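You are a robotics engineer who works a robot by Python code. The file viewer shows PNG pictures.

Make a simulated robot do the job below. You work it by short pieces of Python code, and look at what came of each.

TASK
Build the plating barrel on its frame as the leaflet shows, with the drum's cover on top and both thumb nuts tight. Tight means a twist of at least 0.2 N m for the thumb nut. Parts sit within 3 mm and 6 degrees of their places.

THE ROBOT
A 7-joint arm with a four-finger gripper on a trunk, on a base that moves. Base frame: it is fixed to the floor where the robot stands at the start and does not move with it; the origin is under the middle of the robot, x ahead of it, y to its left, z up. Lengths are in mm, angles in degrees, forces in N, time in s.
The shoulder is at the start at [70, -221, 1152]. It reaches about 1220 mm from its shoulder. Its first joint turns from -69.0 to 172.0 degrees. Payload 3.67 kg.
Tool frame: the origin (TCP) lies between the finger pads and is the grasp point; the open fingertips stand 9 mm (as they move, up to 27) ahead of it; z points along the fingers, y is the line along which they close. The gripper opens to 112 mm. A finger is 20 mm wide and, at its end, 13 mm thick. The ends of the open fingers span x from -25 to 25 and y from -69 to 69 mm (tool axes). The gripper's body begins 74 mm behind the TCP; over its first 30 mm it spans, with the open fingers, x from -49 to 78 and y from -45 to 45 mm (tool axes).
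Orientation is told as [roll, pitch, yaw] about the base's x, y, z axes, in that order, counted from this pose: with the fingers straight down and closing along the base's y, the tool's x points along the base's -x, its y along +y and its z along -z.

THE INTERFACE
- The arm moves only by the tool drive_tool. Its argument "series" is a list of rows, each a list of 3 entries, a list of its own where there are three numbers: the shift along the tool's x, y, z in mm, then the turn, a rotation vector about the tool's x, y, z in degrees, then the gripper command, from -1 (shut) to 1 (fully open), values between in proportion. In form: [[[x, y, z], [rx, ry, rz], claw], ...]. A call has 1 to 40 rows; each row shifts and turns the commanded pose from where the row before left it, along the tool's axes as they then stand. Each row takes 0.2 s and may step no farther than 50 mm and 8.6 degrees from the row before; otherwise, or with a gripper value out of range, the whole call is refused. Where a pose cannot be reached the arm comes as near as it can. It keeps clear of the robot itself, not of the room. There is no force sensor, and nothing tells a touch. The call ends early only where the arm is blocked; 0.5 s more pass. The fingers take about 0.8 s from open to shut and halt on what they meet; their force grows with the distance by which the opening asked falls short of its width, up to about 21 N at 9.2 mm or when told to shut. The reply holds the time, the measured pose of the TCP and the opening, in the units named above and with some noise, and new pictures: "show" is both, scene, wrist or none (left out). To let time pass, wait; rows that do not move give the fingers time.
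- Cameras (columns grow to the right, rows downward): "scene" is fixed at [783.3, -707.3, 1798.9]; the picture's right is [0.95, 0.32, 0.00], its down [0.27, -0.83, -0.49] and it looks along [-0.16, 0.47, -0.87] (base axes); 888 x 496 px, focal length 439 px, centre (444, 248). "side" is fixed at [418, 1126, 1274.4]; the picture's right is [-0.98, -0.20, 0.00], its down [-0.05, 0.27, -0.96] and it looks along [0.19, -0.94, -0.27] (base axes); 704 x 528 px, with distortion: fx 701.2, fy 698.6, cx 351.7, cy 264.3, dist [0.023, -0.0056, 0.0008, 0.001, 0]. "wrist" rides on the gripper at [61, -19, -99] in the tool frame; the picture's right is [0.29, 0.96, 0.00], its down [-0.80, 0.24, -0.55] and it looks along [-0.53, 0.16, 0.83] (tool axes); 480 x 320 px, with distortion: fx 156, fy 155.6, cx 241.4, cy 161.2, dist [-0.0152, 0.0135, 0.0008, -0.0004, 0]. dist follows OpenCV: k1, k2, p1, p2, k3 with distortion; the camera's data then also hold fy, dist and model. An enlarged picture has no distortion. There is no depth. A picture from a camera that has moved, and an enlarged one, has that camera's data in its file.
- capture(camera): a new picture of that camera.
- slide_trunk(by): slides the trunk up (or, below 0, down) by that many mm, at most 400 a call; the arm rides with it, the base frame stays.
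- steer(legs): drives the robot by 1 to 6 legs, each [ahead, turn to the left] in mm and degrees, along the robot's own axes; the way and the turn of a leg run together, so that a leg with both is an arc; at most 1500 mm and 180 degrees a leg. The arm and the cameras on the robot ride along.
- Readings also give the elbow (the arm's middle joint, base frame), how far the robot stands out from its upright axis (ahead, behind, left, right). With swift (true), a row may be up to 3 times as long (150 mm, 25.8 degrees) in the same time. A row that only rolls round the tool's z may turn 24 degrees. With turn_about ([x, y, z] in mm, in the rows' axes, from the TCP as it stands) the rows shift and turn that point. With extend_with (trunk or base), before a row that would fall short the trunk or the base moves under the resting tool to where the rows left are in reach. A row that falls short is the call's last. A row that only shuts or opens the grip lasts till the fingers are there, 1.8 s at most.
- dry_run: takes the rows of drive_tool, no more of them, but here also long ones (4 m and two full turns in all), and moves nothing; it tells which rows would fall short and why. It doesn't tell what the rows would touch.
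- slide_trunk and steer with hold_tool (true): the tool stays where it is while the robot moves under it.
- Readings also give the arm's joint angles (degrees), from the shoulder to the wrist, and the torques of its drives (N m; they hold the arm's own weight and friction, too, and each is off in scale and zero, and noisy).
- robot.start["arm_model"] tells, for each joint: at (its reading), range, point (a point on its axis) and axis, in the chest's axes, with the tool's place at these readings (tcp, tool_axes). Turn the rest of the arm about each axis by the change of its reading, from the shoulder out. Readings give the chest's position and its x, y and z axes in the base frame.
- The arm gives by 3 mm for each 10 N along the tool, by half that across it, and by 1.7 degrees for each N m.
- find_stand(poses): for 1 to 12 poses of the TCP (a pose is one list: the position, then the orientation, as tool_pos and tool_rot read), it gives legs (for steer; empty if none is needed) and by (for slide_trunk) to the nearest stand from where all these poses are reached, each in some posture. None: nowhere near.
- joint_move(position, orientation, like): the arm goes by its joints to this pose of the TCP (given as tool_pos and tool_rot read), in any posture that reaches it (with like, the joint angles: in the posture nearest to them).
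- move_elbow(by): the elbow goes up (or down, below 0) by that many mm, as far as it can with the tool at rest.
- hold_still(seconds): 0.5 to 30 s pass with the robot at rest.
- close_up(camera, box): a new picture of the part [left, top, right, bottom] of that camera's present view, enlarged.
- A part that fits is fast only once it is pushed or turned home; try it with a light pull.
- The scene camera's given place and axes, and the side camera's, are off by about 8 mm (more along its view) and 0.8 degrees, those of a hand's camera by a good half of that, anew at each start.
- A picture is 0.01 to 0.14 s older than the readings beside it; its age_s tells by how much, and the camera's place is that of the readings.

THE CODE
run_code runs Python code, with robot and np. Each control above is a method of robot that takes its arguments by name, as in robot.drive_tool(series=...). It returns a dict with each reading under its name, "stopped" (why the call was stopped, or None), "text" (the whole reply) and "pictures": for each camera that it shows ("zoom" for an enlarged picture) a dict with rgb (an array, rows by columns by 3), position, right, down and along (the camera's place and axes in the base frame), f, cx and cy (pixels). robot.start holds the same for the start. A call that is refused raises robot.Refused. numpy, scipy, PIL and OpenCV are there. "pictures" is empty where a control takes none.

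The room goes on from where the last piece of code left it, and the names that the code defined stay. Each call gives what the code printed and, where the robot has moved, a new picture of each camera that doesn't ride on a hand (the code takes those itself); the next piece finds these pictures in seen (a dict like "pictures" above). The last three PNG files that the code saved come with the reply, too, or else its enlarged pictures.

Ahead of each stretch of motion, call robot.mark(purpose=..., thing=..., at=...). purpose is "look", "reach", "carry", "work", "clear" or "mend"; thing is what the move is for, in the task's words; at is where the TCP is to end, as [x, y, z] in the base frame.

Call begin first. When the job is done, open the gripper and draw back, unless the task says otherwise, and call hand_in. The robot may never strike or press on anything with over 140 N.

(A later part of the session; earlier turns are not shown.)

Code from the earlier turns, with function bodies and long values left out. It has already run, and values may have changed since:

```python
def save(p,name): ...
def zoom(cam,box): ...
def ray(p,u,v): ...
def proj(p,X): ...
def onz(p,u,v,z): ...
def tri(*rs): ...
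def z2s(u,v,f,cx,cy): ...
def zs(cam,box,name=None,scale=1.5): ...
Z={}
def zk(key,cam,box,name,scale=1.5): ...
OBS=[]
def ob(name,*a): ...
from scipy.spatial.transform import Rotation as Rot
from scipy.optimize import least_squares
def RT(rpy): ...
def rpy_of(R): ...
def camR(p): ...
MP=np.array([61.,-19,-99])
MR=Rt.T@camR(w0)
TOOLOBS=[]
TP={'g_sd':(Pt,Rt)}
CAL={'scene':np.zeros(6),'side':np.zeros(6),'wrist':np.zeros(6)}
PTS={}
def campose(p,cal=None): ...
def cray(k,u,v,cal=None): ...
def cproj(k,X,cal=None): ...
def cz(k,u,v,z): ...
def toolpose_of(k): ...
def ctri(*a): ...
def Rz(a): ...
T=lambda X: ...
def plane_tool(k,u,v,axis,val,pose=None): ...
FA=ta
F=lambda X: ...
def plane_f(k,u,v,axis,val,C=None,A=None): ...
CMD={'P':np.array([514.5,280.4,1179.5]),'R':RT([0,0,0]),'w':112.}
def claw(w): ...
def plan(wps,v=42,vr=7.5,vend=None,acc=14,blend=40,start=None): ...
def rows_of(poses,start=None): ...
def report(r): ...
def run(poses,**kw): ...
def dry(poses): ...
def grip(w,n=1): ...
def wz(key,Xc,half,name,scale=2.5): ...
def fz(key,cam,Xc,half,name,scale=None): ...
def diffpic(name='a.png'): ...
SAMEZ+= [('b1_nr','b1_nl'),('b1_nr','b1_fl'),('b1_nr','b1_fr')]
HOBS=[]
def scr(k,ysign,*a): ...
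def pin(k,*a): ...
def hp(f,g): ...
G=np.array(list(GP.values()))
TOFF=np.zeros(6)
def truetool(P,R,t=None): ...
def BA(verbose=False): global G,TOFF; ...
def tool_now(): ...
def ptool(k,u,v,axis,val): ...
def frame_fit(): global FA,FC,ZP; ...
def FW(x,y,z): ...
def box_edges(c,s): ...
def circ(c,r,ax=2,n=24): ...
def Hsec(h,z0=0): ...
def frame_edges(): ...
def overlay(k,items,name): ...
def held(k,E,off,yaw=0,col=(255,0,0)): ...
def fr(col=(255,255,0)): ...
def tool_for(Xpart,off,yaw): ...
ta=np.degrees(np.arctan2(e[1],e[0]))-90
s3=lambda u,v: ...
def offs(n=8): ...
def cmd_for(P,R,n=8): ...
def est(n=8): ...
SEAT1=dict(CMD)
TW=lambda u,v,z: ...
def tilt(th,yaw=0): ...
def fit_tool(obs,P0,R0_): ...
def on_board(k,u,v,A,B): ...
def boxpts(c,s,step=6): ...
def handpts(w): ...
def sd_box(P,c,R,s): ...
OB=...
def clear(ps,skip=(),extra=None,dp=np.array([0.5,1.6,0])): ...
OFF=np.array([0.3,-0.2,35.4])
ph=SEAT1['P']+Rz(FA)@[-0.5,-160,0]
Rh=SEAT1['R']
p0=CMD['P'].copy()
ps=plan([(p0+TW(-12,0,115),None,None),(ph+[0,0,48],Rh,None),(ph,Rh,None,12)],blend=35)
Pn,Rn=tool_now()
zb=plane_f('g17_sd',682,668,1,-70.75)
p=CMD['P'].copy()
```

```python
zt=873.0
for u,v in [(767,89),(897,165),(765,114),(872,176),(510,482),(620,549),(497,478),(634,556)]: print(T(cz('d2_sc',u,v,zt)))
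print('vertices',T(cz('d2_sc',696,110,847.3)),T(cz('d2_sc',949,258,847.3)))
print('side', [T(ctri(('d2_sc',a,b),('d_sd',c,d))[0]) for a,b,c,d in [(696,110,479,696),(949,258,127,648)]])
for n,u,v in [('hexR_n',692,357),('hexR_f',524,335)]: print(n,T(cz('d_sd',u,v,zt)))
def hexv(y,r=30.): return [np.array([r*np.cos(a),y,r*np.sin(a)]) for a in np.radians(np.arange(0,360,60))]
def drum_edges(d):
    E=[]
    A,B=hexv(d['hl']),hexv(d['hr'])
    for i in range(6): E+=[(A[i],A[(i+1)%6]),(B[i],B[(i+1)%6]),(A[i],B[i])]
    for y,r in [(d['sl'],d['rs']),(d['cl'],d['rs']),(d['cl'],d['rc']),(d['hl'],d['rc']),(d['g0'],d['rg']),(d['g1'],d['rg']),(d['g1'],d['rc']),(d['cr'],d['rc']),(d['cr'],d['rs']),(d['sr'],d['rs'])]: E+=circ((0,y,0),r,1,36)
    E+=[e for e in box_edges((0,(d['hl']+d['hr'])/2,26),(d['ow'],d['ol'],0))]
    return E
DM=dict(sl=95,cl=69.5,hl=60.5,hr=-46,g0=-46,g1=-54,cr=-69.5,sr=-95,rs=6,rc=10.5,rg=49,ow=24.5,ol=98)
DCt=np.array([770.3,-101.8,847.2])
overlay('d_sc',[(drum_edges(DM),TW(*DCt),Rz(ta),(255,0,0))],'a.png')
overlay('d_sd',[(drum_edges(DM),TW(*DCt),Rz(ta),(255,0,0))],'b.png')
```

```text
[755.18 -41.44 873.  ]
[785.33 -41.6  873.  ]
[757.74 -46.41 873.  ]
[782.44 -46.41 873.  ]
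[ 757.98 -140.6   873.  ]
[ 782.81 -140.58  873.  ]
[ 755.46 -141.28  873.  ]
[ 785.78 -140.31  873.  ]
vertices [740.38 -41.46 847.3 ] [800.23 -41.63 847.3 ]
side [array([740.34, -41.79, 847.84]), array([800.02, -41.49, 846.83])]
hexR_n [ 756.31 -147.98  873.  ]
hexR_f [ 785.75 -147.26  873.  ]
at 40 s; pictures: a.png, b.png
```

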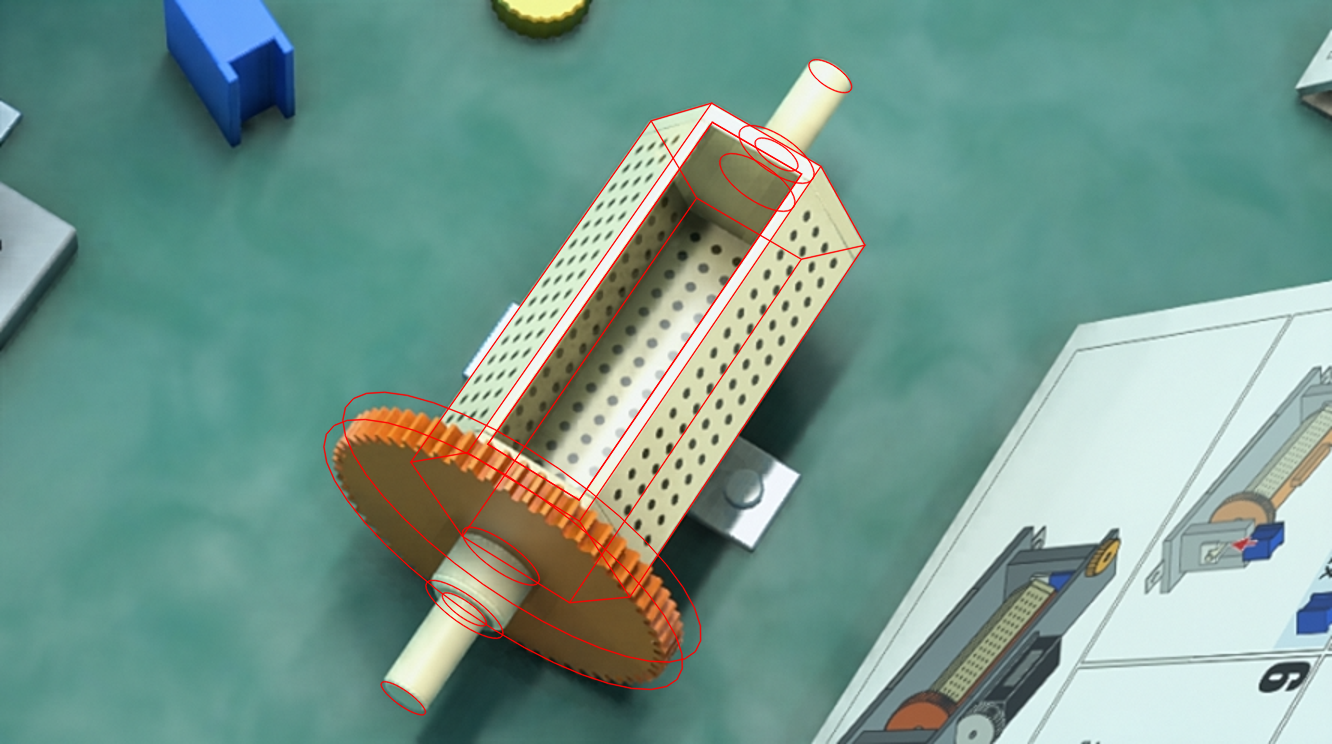

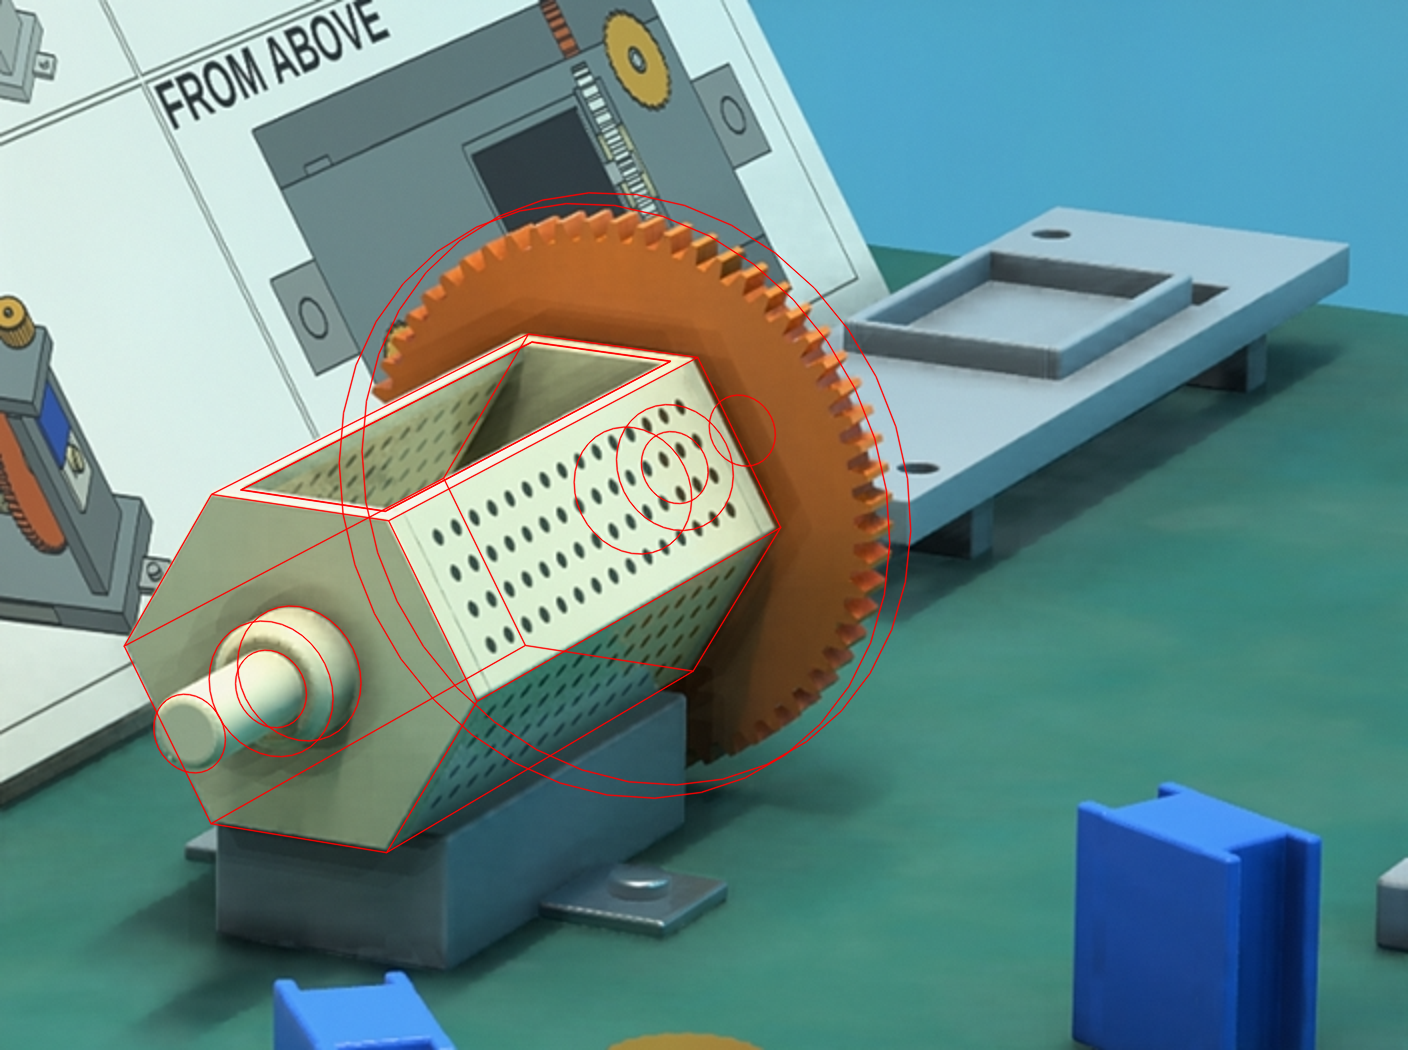

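```python
DM.update(rg=46.3,rc=10,hr=-45.5,g0=-45.5,g1=-53.5,ol=96)
OB['gear']=(TW(770.3,-151.3,847.3),Rz(ta),(93,8,93));OB['drum']=(TW(770.3,-94.3,847.3),Rz(ta),(60,106,52))
OB['postsL']=(FW(0,80,ZP-48),Rz(FA),(65,12,96));OB['postsR']=(FW(0,-80,ZP-48),Rz(FA),(65,12,96))
OB['studL']=(FW(-22.4,80,ZP+10),Rz(FA),(6,6,20));OB['studR']=(FW(22.4,-80,ZP+10),Rz(FA),(6,6,20))
pg,Rg=cmd_for(TW(770.3,-101.8-11,857.5),[0,0,ta-90]);p0=CMD['P'].copy()
st=dict(P=p0,R=CMD['R'],w=31)
ps=plan([(p0+[0,0,108],None,31),(pg+[0,0,100],Rg,80),(pg,Rg,78,26)],blend=32,start=st,vr=8.3)
clear(ps);dry(grip(31)+ps)
robot.mark(purpose='clear',thing='second bearing',at=(p0+[0,0,100]).round().tolist())
r=robot.drive_tool(series=rows_of(grip(31)));CMD['w']=31
robot.mark(purpose='reach',thing='drum',at=pg.round().tolist())
r=run(ps)
Pn,Rn=tool_now();print(T(Pn),rpy_of(Rn))
z=zk('w19f','wrist',[90,20,400,240],'a.png',2.5)
overlay('w19f',[(drum_edges(DM),TW(*DCt),Rz(ta),(255,0,0))],'a.png')
fz('g19_sd','side',Pn,55,'b.png')
```

```text
clear {'drum': (8.9, 19), 'gear': (8.5, 19), 'postsR': (8.7, 0), 'studR': (11.7, 0)}
21 rows; every row is in reach
t 44.9 stopped None | cmd [ 714.87 -308.89  857.17] [  -0.02   -0.22 -104.86] 78.0
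  read [714.7, -307.8, 856.3] [0.0, 0.0, -104.7] open 77.6 | by cam [ 715.87 -308.29  858.18] [   0.22   -0.1  -104.75]
  q [97.1, 57.1, 72.8, 107.0, 90.2, 78.2, -25.9] tq [39.62, -1.75, 20.43, -0.21, 0.24, 0.14, 0.05] elbow [379.7, -640.2, 1176.0] chest [-0.2, -0.0, 1149.6]
[ 771.8  -114.17  857.97] [   0.27   -0.06 -104.81]
w19f 563.5 587.0 514.75 (1200, 800)
g19_sd 8838.6 788.9 459.3 (1408, 1050)
at 45 s; pictures: scene, side, a.png, b.png
```

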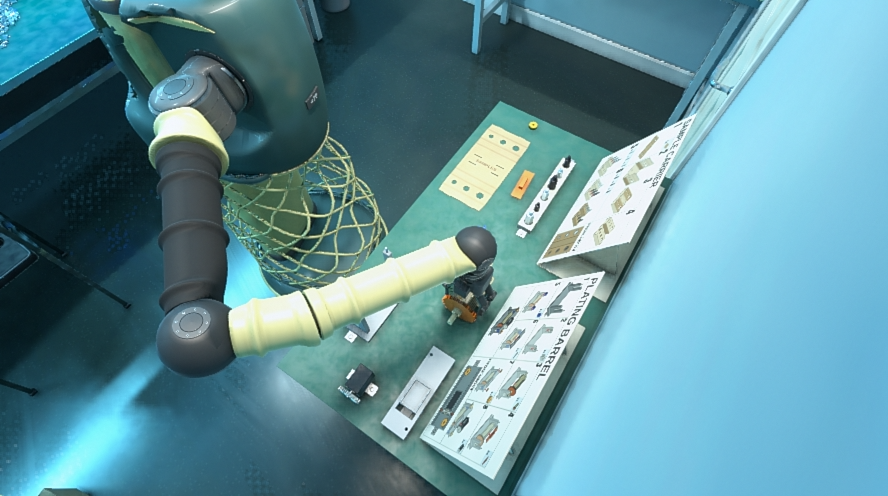

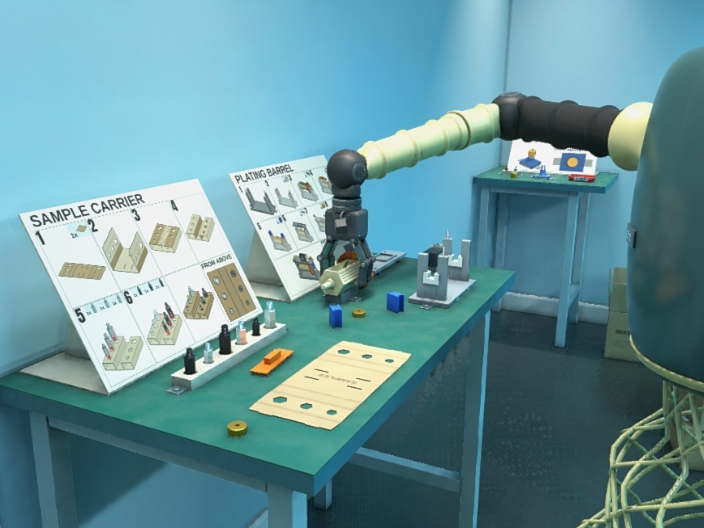

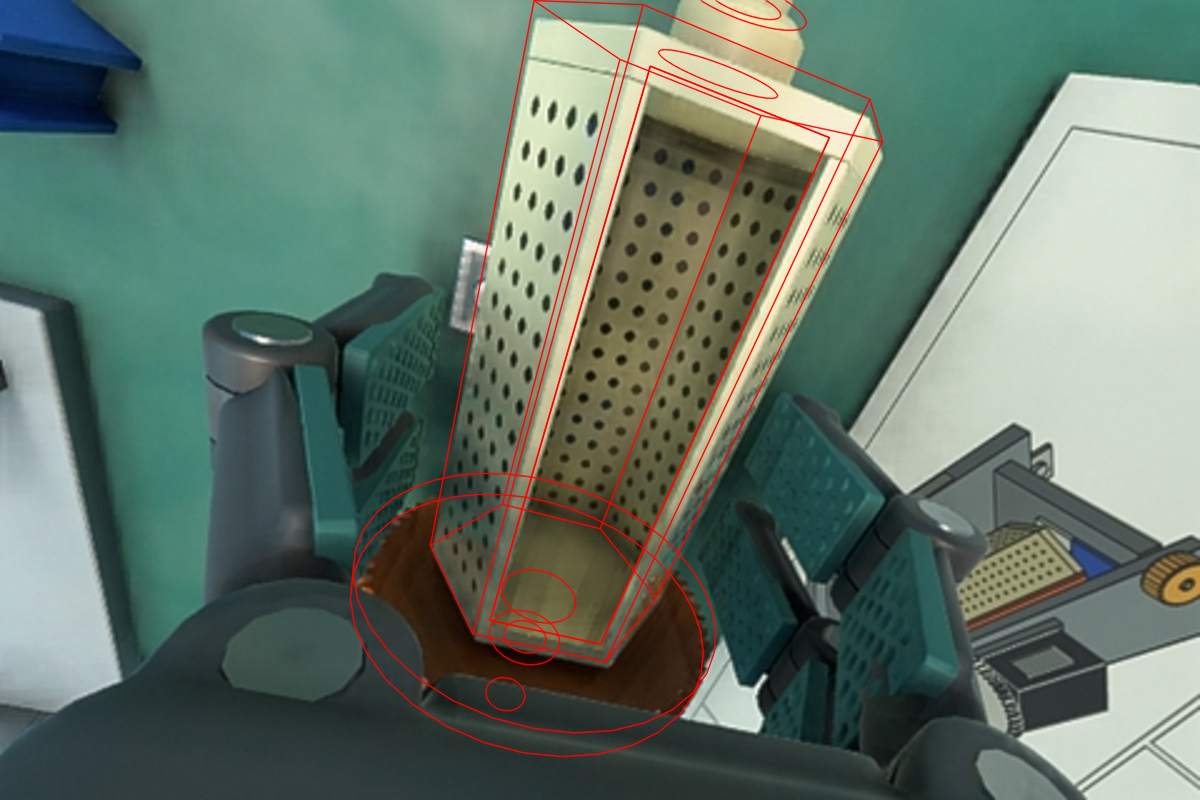

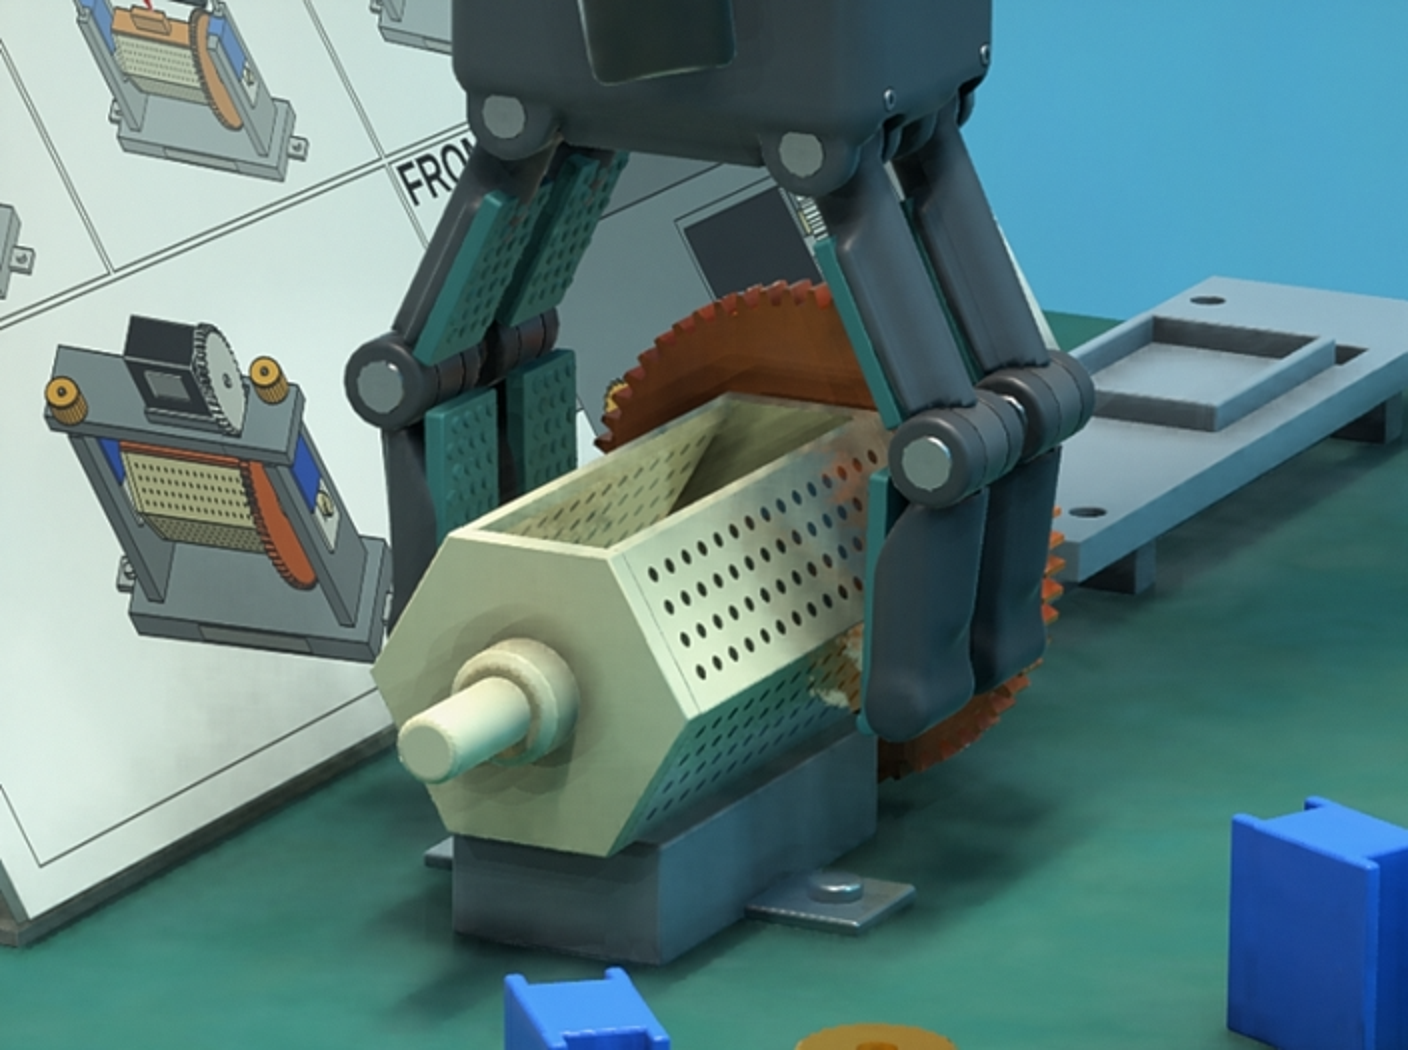

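```python
ob('dr_nl',('w19f',640,27));ob('dr_fl',('w19f',864,114));ob('PBbl',('w19f',1069,73))
pin('g19_sd',(1,1,504,116),(1,-1,800,154));scr('g19_sd',-1,(1,1,889,99),(-1,1,985,54))
scr('g12_sd',1,(-1,1,832,83),(1,1,1001,296),(1,2,1188,116))
scr('g13_sc',-1,(1,1,148,162),(-1,1,329,162));pin('g13_sc',(-1,-1,445,141))
ob('studL',('w5a',671,350),('w6a',706,379),('w7a',778,681));ob('fscrewL',('w5a',862,264));ob('fscrewR',('w16',187,27))
ob('postRn',('w16',672,204))
ob('SCfoot',('w2_sc',842,290),('w8f',805,341),('w8a',1115,546));ob('PBfoot',('w2_sc',509,711),('w8f',639,269),('w8a',161,139),('w11',158,236))
POSECOR={}
def pid(k): return tuple(np.round(toolpose_raw(k)[0],1))
def toolpose_raw(k):
    p=Z[k]
    if p['cam']=='wrist':
        R=camR(p)@MR.T;return np.array(p['position'])-R@MP,R
    return TP[k]
def BA(verbose=False):
    global G,TOFF
    names=list(dict.fromkeys(o[0] for o in OBS));idx={n:i for i,n in enumerate(names)}
    X0=[]
    for n in names:
        rs=[cray(k,u,v) for nn,k,u,v in OBS if nn==n]
        X0.append(PTS[n] if n in PTS else (tri(*rs)[0] if len(rs)>1 else rs[0][0]+rs[0][1]*(800-rs[0][0][2])/rs[0][1][2]))
    keys=list(set([o[1] for o in OBS]+[o[1] for o in TOOLOBS]+[o[1] for o in HOBS]))
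    tk=[k for k in keys if Z[k]['cam']=='wrist' or k in [o[1] for o in HOBS]]
    tp={k:toolpose_raw(k) for k in tk};ids=[];kid={}
    for k in tk:
        for i,P in enumerate(ids):
            if np.linalg.norm(P-tp[k][0])<0.15: kid[k]=i;break
        else: kid[k]=len(ids);ids.append(tp[k][0])
    N=31+6*len(ids)
    x0=np.concatenate([CAL['scene'],CAL['side'],CAL['wrist'],G,TOFF,np.zeros(6*len(ids)),np.ravel(X0)])
    base={k:(np.array(Z[k]['position'],float),camR(Z[k])) for k in keys}
    ki={k:i for i,k in enumerate(keys)}
    allo=[(k,u,v) for n,k,u,v in OBS]+[(k,u,v) for p,k,u,v,s in TOOLOBS]+[(k,u,v) for f,k,u,v in HOBS]
    KI=np.array([ki[o[0]] for o in allo]);UV=np.array([[(u-Z[k]['cx'])/Z[k]['f'],(v-Z[k]['cy'])/Z[k]['f']] for k,u,v in allo]);FF=np.array([Z[o[0]]['f'] for o in allo])
    s0=np.array([.25]*len(OBS)+[o[4] for o in TOOLOBS]+[.15]*len(HOBS));PI=[idx[o[0]] for o in OBS]
    lab=[(o[0],o[1]) for o in OBS]+[(str(o[0]),o[1]) for o in TOOLOBS]+[(str(o[0]),o[1]) for o in HOBS]
    def res(x,det=False):
        cal={'scene':x[:6],'side':x[6:12],'wrist':x[12:18]};X=x[N:].reshape(-1,3);C=x[31:N].reshape(-1,6)
        RR=Rot.from_rotvec(np.radians(np.vstack([x[3:6],x[9:12],x[15:18],x[28:31],C[:,3:]]))).as_matrix();cr=dict(scene=RR[0],side=RR[1],wrist=RR[2])
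        O=[];RC=[];tt={}
        for k in keys:
            o,R=base[k];c=Z[k]['cam']
            if k in kid:
                i=kid[k];P,Rq=tp[k];P2=P+C[i,:3];R2=RR[4+i]@Rq;tt[k]=(P2+R2@x[25:28],R2@RR[3])
                if c=='wrist': o=P2+RR[4+i]@(o-P);R=RR[4+i]@R
            O.append(o+R@cal[c][:3]);RC.append(R@cr[c])
        W=np.vstack([X[PI]]+[tt[k][0]+tt[k][1]@p for p,k,u,v,s in TOOLOBS]+[tt[k][0]+tt[k][1]@hp(f,x[18:25]) for f,k,u,v in HOBS])
        Y=np.einsum('ni,nij->nj',W-np.array(O)[KI],np.array(RC)[KI]);L=np.linalg.norm(Y,axis=1);cs=Y[:,2]/L
        d=(Y[:,:2]-Y[:,2:]*UV)*cs[:,None]
        if det: return d
        r=(d/np.hypot(s0,1.2*L*cs**2/FF)[:,None]).ravel()
        return np.concatenate([r,[(X[idx[a],2]-X[idx[b],2])/0.25 for a,b in SAMEZ],x[:3]/[6,6,10],x[3:6]/.6,x[6:9]/[6,6,10],x[9:12]/.6,x[12:15]/3,x[15:18]/.35,x[25:28]/1.,x[28:31]/.2,(C/[.45,.45,.45,.07,.07,.07]).ravel()])
    s=least_squares(res,x0,loss='soft_l1',f_scale=2,x_scale='jac',max_nfev=25)
    x=s.x;CAL['scene']=x[:6];CAL['side']=x[6:12];CAL['wrist']=x[12:18];G=x[18:25];TOFF=x[25:31]
    for n in names: PTS[n]=x[N:].reshape(-1,3)[idx[n]]
    print(CAL,'G',G,'TOFF',TOFF,'cost',s.cost)
    for P,c in zip(ids,x[31:N].reshape(-1,6)): print('  pose',P,c)
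    for n in names:
        if verbose is True or (verbose and n in verbose): print(n,PTS[n],T(PTS[n]))
    for l,d in zip(lab,res(x,True)):
        if np.linalg.norm(d)>0.6: print('  res',l,d)
BA(['studL','studR','tab_nl','dr_nl','dr_fl','shaftL','nut1','nut2']);frame_fit()
r=run(grip(45))
Pn,Rn=tool_now();print(T(Pn),rpy_of(Rn))
z=zk('w20f','wrist',[130,0,370,160],'a.png',2.5)
fz('g20_sd','side',Pn,55,'b.png')
```

```text
{'scene': array([  2.65,  -2.63, -20.91,  -0.58,  -0.05,  -0.23]), 'side': array([-2.18, -0.53, -7.07,  0.33,  0.15, -0.62]), 'wrist': array([-0.78,  4.43, -1.05,  0.32,  0.13, -0.03])} G [  19.01   40.92  -86.28 -128.39   26.11   28.17  -76.81] TOFF [-0.04 -0.69  0.01 -0.01 -0.05  0.01] cost 71.941633988907
  pose [ 526.52 -296.43  972.75] [-0.09 -0.13 -0.26 -0.05  0.02  0.01]
  pose [ 935.65 -214.78  902.69] [-0.42 -0.3  -0.05 -0.03  0.02 -0.02]
  pose [ 820.23 -185.39  837.88] [-0.41  0.21  0.13 -0.01 -0.01 -0.  ]
  pose [901.51 254.58 882.  ] [-0.29 -0.34  0.1   0.05 -0.06 -0.01]
  pose [1000.04 -232.95  837.47] [ 0.19  0.29  0.08  0.   -0.    0.  ]
  pose [829.52 266.11 835.89] [ 0.38  0.14  0.17 -0.01  0.02 -0.  ]
  pose [ 514.63  281.47 1180.63] [-0.06  0.17 -0.1   0.06 -0.   -0.  ]
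  pose [ 715.87 -308.29  858.18] [ 0.04  0.13 -0.44 -0.    0.   -0.01]
  pose [ 485.22 -449.67  946.21] [ 0.25 -0.11  0.08  0.    0.02 -0.01]
  pose [ 528.01 -293.78  935.13] [-0.75 -0.52 -0.25 -0.   -0.    0.01]
  pose [ 819.22 -185.49  841.72] [ 0.47  0.1   0.04 -0.    0.01 -0.02]
  pose [ 526.53 -293.88  880.25] [ 0.8  -0.16  0.43  0.    0.02  0.  ]
  pose [ 528.16 -294.59  946.26] [-0.11  0.45  0.01  0.02 -0.01 -0.  ]
studL [ 504.91 -289.58  927.69] [ 562.43 -149.9   927.69]
studR [ 506.97 -456.02  927.75] [ 607.24 -310.2   927.75]
nut1 [ 662.19 -182.44  811.01] [686.84  -5.89 811.01]
nut2 [734.87 318.53 811.04] [628.15 496.91 811.04]
dr_nl [ 718.12 -235.62  873.54] [754.57 -42.89 873.54]
dr_fl [ 747.02 -243.15  873.23] [784.44 -42.73 873.23]
shaftL [ 741.67 -205.84  847.96] [769.67  -8.05 847.96]
tab_nl [607.75 396.3  799.3 ] [485.3  539.35 799.3 ]
  res ('dr_nl', 'w0a') [-0.49 -0.46]
  res ('cov_fl', 'w0b') [-0.43 -0.61]
  res ('rack_f', 'w0b') [-0.47 -0.37]
  res ('k1b', 'w0a') [0.36 0.62]
  res ('rack_n', 'w1f') [-0.43  0.45]
  res ('rscrew', 'w0b') [-0.18  0.94]
  res ('bholeL', 'w4f') [0.17 0.75]
  res ('bholeR', 'w4f') [0.13 0.75]
  res ('SCtr', 'ls_sc') [-1.38  0.26]
  res ("('p', 1, -1, 0)", 'g1_sd') [ 0.57 -0.51]
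  res ("('p', -1, -1, 0)", 'g4_sc') [ 0.05 -0.9 ]
frame [ 505.8  -372.92    0.  ] -14.955482893733006 907.7214716220482 [array([-22.37,  80.28, 927.69]), array([ 22.57, -79.98, 927.75]), array([ 22.37,  79.67, 907.72]), array([-22.57, -79.97, 907.64])]
t 45.6 stopped None | cmd [ 714.87 -308.89  857.17] [  -0.02   -0.22 -104.86] 45
  read [716.0, -308.1, 857.1] [0.0, 0.0, -104.8] open 59.6 | by cam [ 717.05 -306.75  857.89] [   0.23   -0.01 -104.81]
  q [97.1, 57.1, 72.8, 106.9, 90.3, 78.2, -26.0] tq [39.33, -2.17, 19.62, -0.27, 0.29, 0.3, 0.05] elbow [380.6, -639.5, 1178.0] chest [-0.1, 0.1, 1149.6]
[ 771.15 -111.93  857.87] [   0.23   -0.06 -104.82]
w20f 776.5 557.0 806.0 (1200, 800)
g20_sd 8942.8 789.9 452.3 (1408, 1050)
at 46 s; pictures: scene, side, a.png, b.png
```

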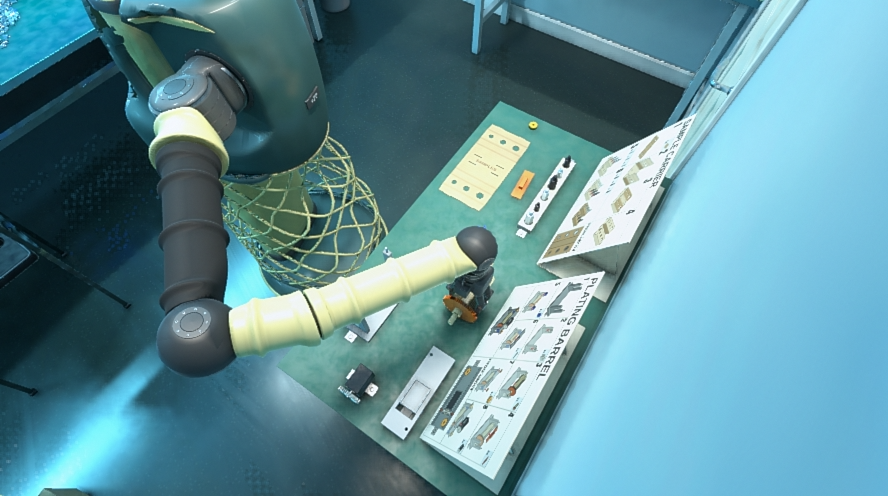

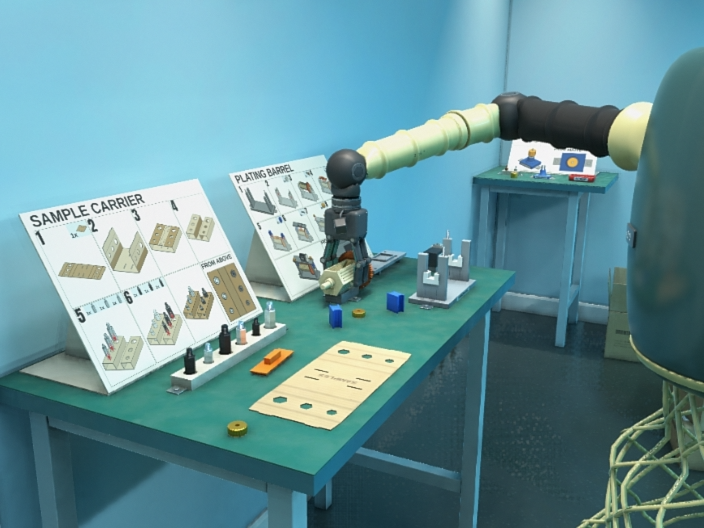

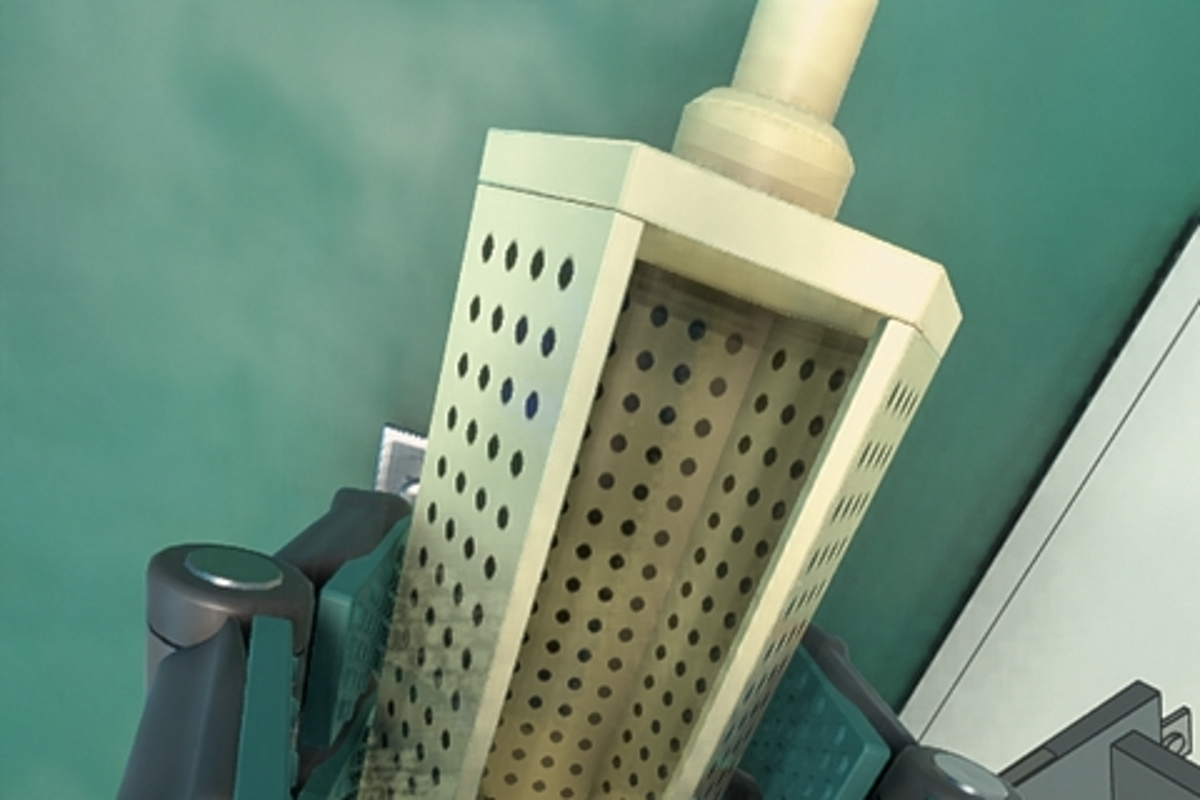

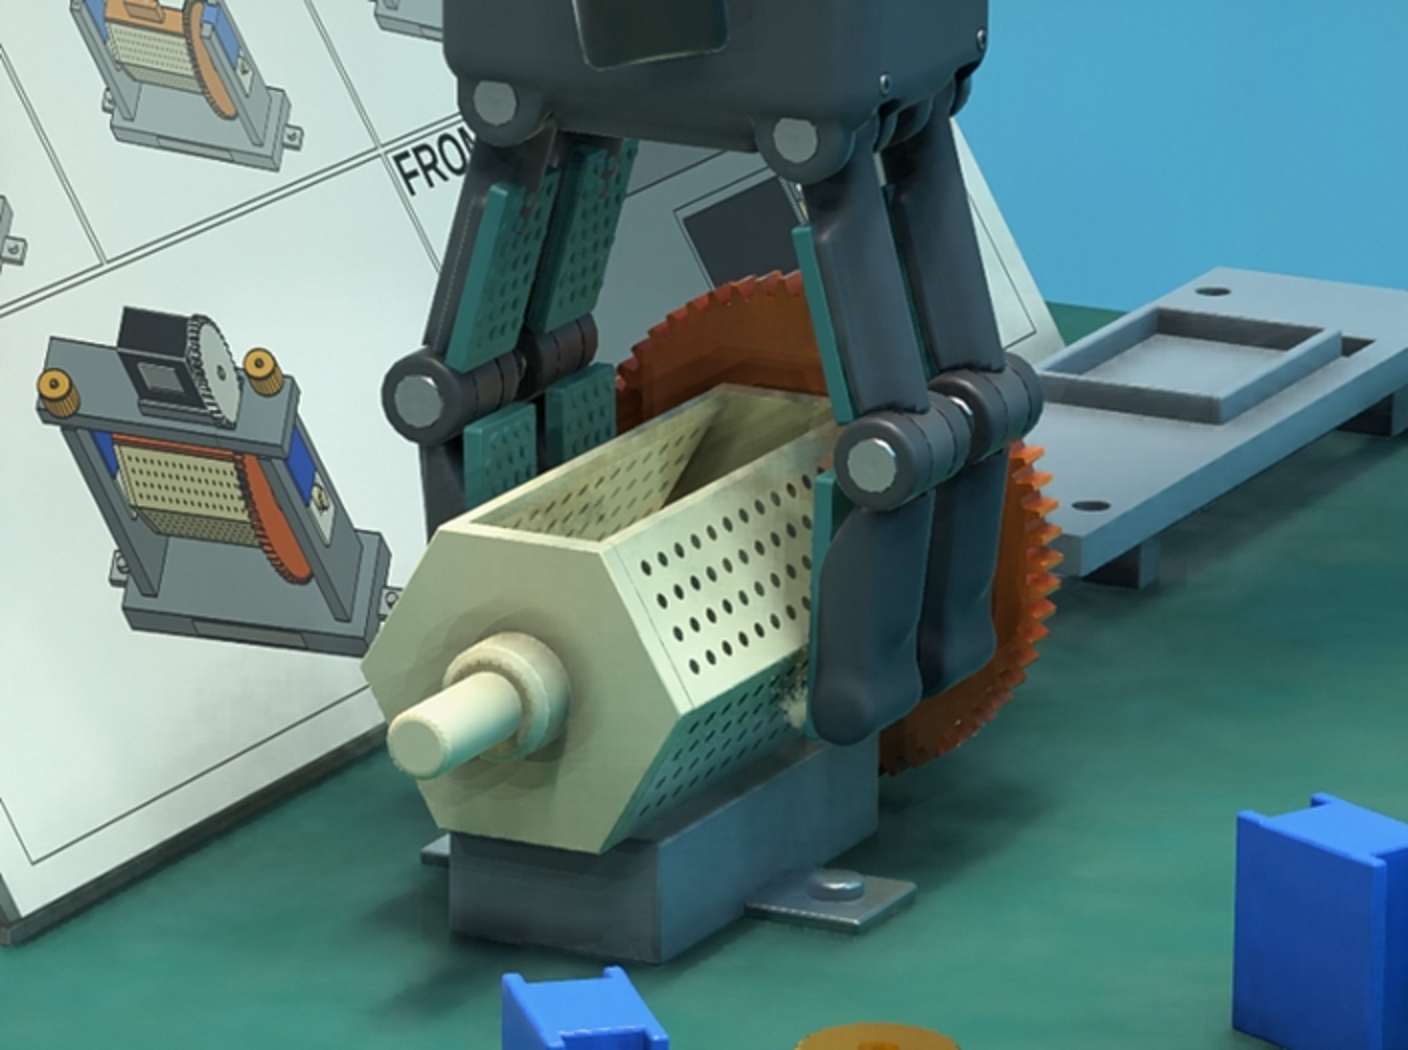

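```python
ZT=PTS['tab_nl'][2];e=PTS['tab_nl']-PTS['tab_nr'];ta=np.degrees(np.arctan2(e[1],e[0]))-90;print(ta,ZT)
def fit_part(obs,P0,R0_,sp=(5,5,5),sr=(3,3,3)):
    rays=[cray(k,u,v) for m,k,u,v in obs]
    def res(x):
        R=R0_@Rot.from_rotvec(np.radians(x[3:])).as_matrix();r=[]
        for (m,k,u,v),(o,d) in zip(obs,rays): r+=list(np.cross(P0+x[:3]+R@np.array(m,float)-o,d)/0.25)
        return np.concatenate([r,x[:3]/sp,x[3:]/sr])
    s=least_squares(res,np.zeros(6));x=s.x;print('fit res',np.linalg.norm(s.fun[:-6].reshape(-1,3),axis=1)*.25)
    return P0+x[:3],R0_@Rot.from_rotvec(np.radians(x[3:])).as_matrix()
eul=lambda R: Rot.from_matrix(R).as_euler('xyz',degrees=True)
h=25.72
obs=[((-29.7,60.5,0),'w20f',488,128),((-14.85,60.5,h),'w20f',640,141),((14.85,60.5,h),'w20f',944,265),((29.7,60.5,0),'w20f',962,316),
     ((-29.7,60.5,0),'g20_sd',679,713),((-14.85,60.5,h),'g20_sd',600,552),((14.85,60.5,h),'g20_sd',440,530),((29.7,60.5,0),'g20_sd',361,667),((0,95,0),'g20_sd',414,746),((14.85,-45.5,h),'g20_sd',722,383)]
Pd,Rd=fit_part(obs[4:],TW(770,-103,847.7),Rz(ta),sp=(3,.4,.3));print('side only',T(Pd),eul(Rz(-ta)@Rd))
Pd,Rd=fit_part(obs[:4],TW(770,-103,847.7),Rz(ta),sp=(3,3,.5),sr=(.2,1,.3));print('wrist only',T(Pd),eul(Rz(-ta)@Rd))
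DOFF=Rn.T@(Pd-Pn);DR=Rn.T@Rd;print(DOFF,DR)
print('opening end',Rd.T@(cz('w20f',645,222,873.4)-Pd),Rd.T@(cz('w20f',890,318,873.4)-Pd))
overlay('w20f',[(drum_edges(DM),Pd,Rd,(255,0,0))],'a.png')
print(offs()[0],np.degrees(offs()[1]))
```

```text
-14.941585776329092 799.2975036570791
fit res [0.31 0.26 0.44 0.34 0.72 0.26]
side only [ 771.3  -102.7   847.75] [0.09 0.27 0.33]
fit res [0.19 0.09 0.06 0.15]
wrist only [ 771.05 -101.72  848.02] [ 0.02  0.16 -0.  ]
[ 9.82 -0.18  9.85] [[-0.    1.   -0.  ]
 [ 1.    0.    0.01]
 [ 0.01 -0.   -1.  ]]
opening end [-12.4   55.54  25.33] [12.36 55.5  25.4 ]
[0.03 1.14 0.48] [ 0.04 -0.19 -0.01]
at 46 s; pictures: a.png
```

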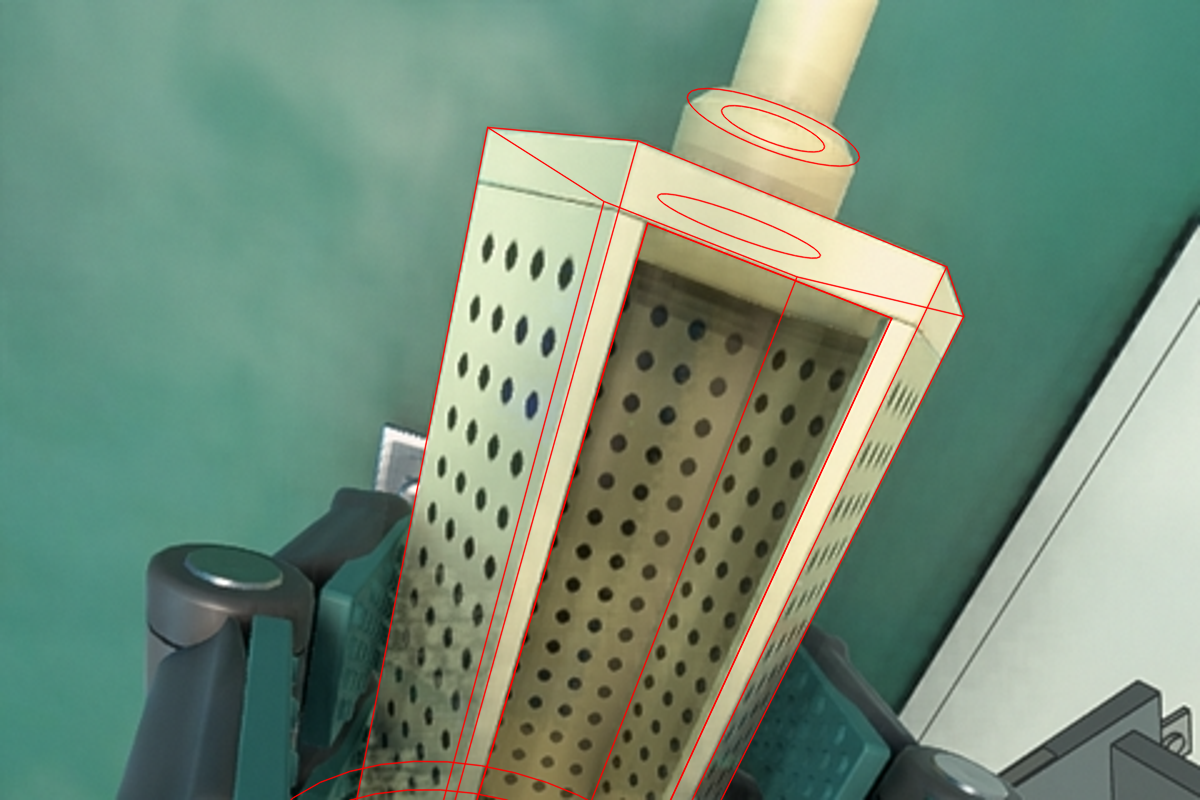

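```python
DOFF=np.array([9.8,-0.2,9.9]);ZS=ZP-62.1
def refresh_ob():
    OB['postsL']=(FW(0,80,ZP-48),Rz(FA),(65,12,96));OB['postsR']=(FW(0,-80,ZP-48),Rz(FA),(65,12,96))
    OB['studL']=(FW(-22.4,80,ZP+10),Rz(FA),(6,6,20));OB['studR']=(FW(22.4,-80,ZP+10),Rz(FA),(6,6,20))
refresh_ob()
for n in('shaft','drum','gear'): OB.pop(n)
dpts=np.vstack([boxpts((0,7.5,0),(60,106,52)),np.array([e[0] for e in circ((0,-49.5,0),46.3,1,48)]),boxpts((0,0,0),(12,190,12)),boxpts((0,0,0),(20,139,20))])@DR.T+DOFF
ph,Rh=cmd_for(*tool_for(FW(0,0,882.5),DOFF,FA-90),n=4);p0=CMD['P'].copy()
ps=plan([(p0+[0,0,112],None,None),(ph+[0,0,78],Rh,None),(ph,Rh,None,18)],blend=32,v=38)
for n in ('L','R'):
    s=1 if n=='L' else -1
    OB['p1'+n]=(FW(22.4,80*s,ZP-48),Rz(FA),(20,12,96));OB['p2'+n]=(FW(-22.4,80*s,ZP-48),Rz(FA),(20,12,96))
clear(ps,skip=('postsL','postsR'),extra=(dpts,60),dp=offs(4)[0]);dry(ps)
robot.mark(purpose='carry',thing='drum',at=(ph-[0,0,19]).round().tolist())
r=run(ps)
Pn,Rn=tool_now();print('part',F(Pn+Rn@DOFF),rpy_of(Rn))
z=zk('w21f','wrist',[130,0,370,160],'a.png',2.5)
fz('g21_sd','side',FW(0,40,880),48,'b.png')
fz('g21_sc','scene',FW(0,-60,880),45,'c.png')
```

```text
clear {'table': (16.2, 0), 'studL': (10.5, 9), 'studR': (12.0, 12), 'p1L': (5.1, 14), 'p2L': (5.1, 14), 'p1R': (5.1, 14), 'p2R': (5.0, 14)}
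15 rows; every row is in reach
t 49.0 stopped None | cmd [ 503.3  -383.53  892.07] [  -0.19   -0.08 -104.91] 45.0
  read [504.0, -383.9, 891.4] [0.0, 0.0, -104.7] open 59.6 | by cam [ 504.18 -382.17  892.91] [   0.28   -0.01 -104.78]
  q [104.6, 81.9, 69.2, 133.4, 87.0, 84.1, -24.0] tq [22.07, -5.79, 17.94, 1.18, 0.33, 0.31, 0.01] elbow [178.0, -730.2, 1162.7] chest [0.5, -1.3, 1149.4]
part [ -0.04   0.39 882.98] [   0.29   -0.06 -104.79]
w21f 776.5 557.0 806.0 (1200, 800)
g21_sd 10184.6 -547.5 544.5 (1408, 1050)
g21_sc 6400.799999999999 1920.8500000000001 -495.79999999999995 (1332, 744)
at 49 s; pictures: scene, side, a.png, b.png, c.png
```

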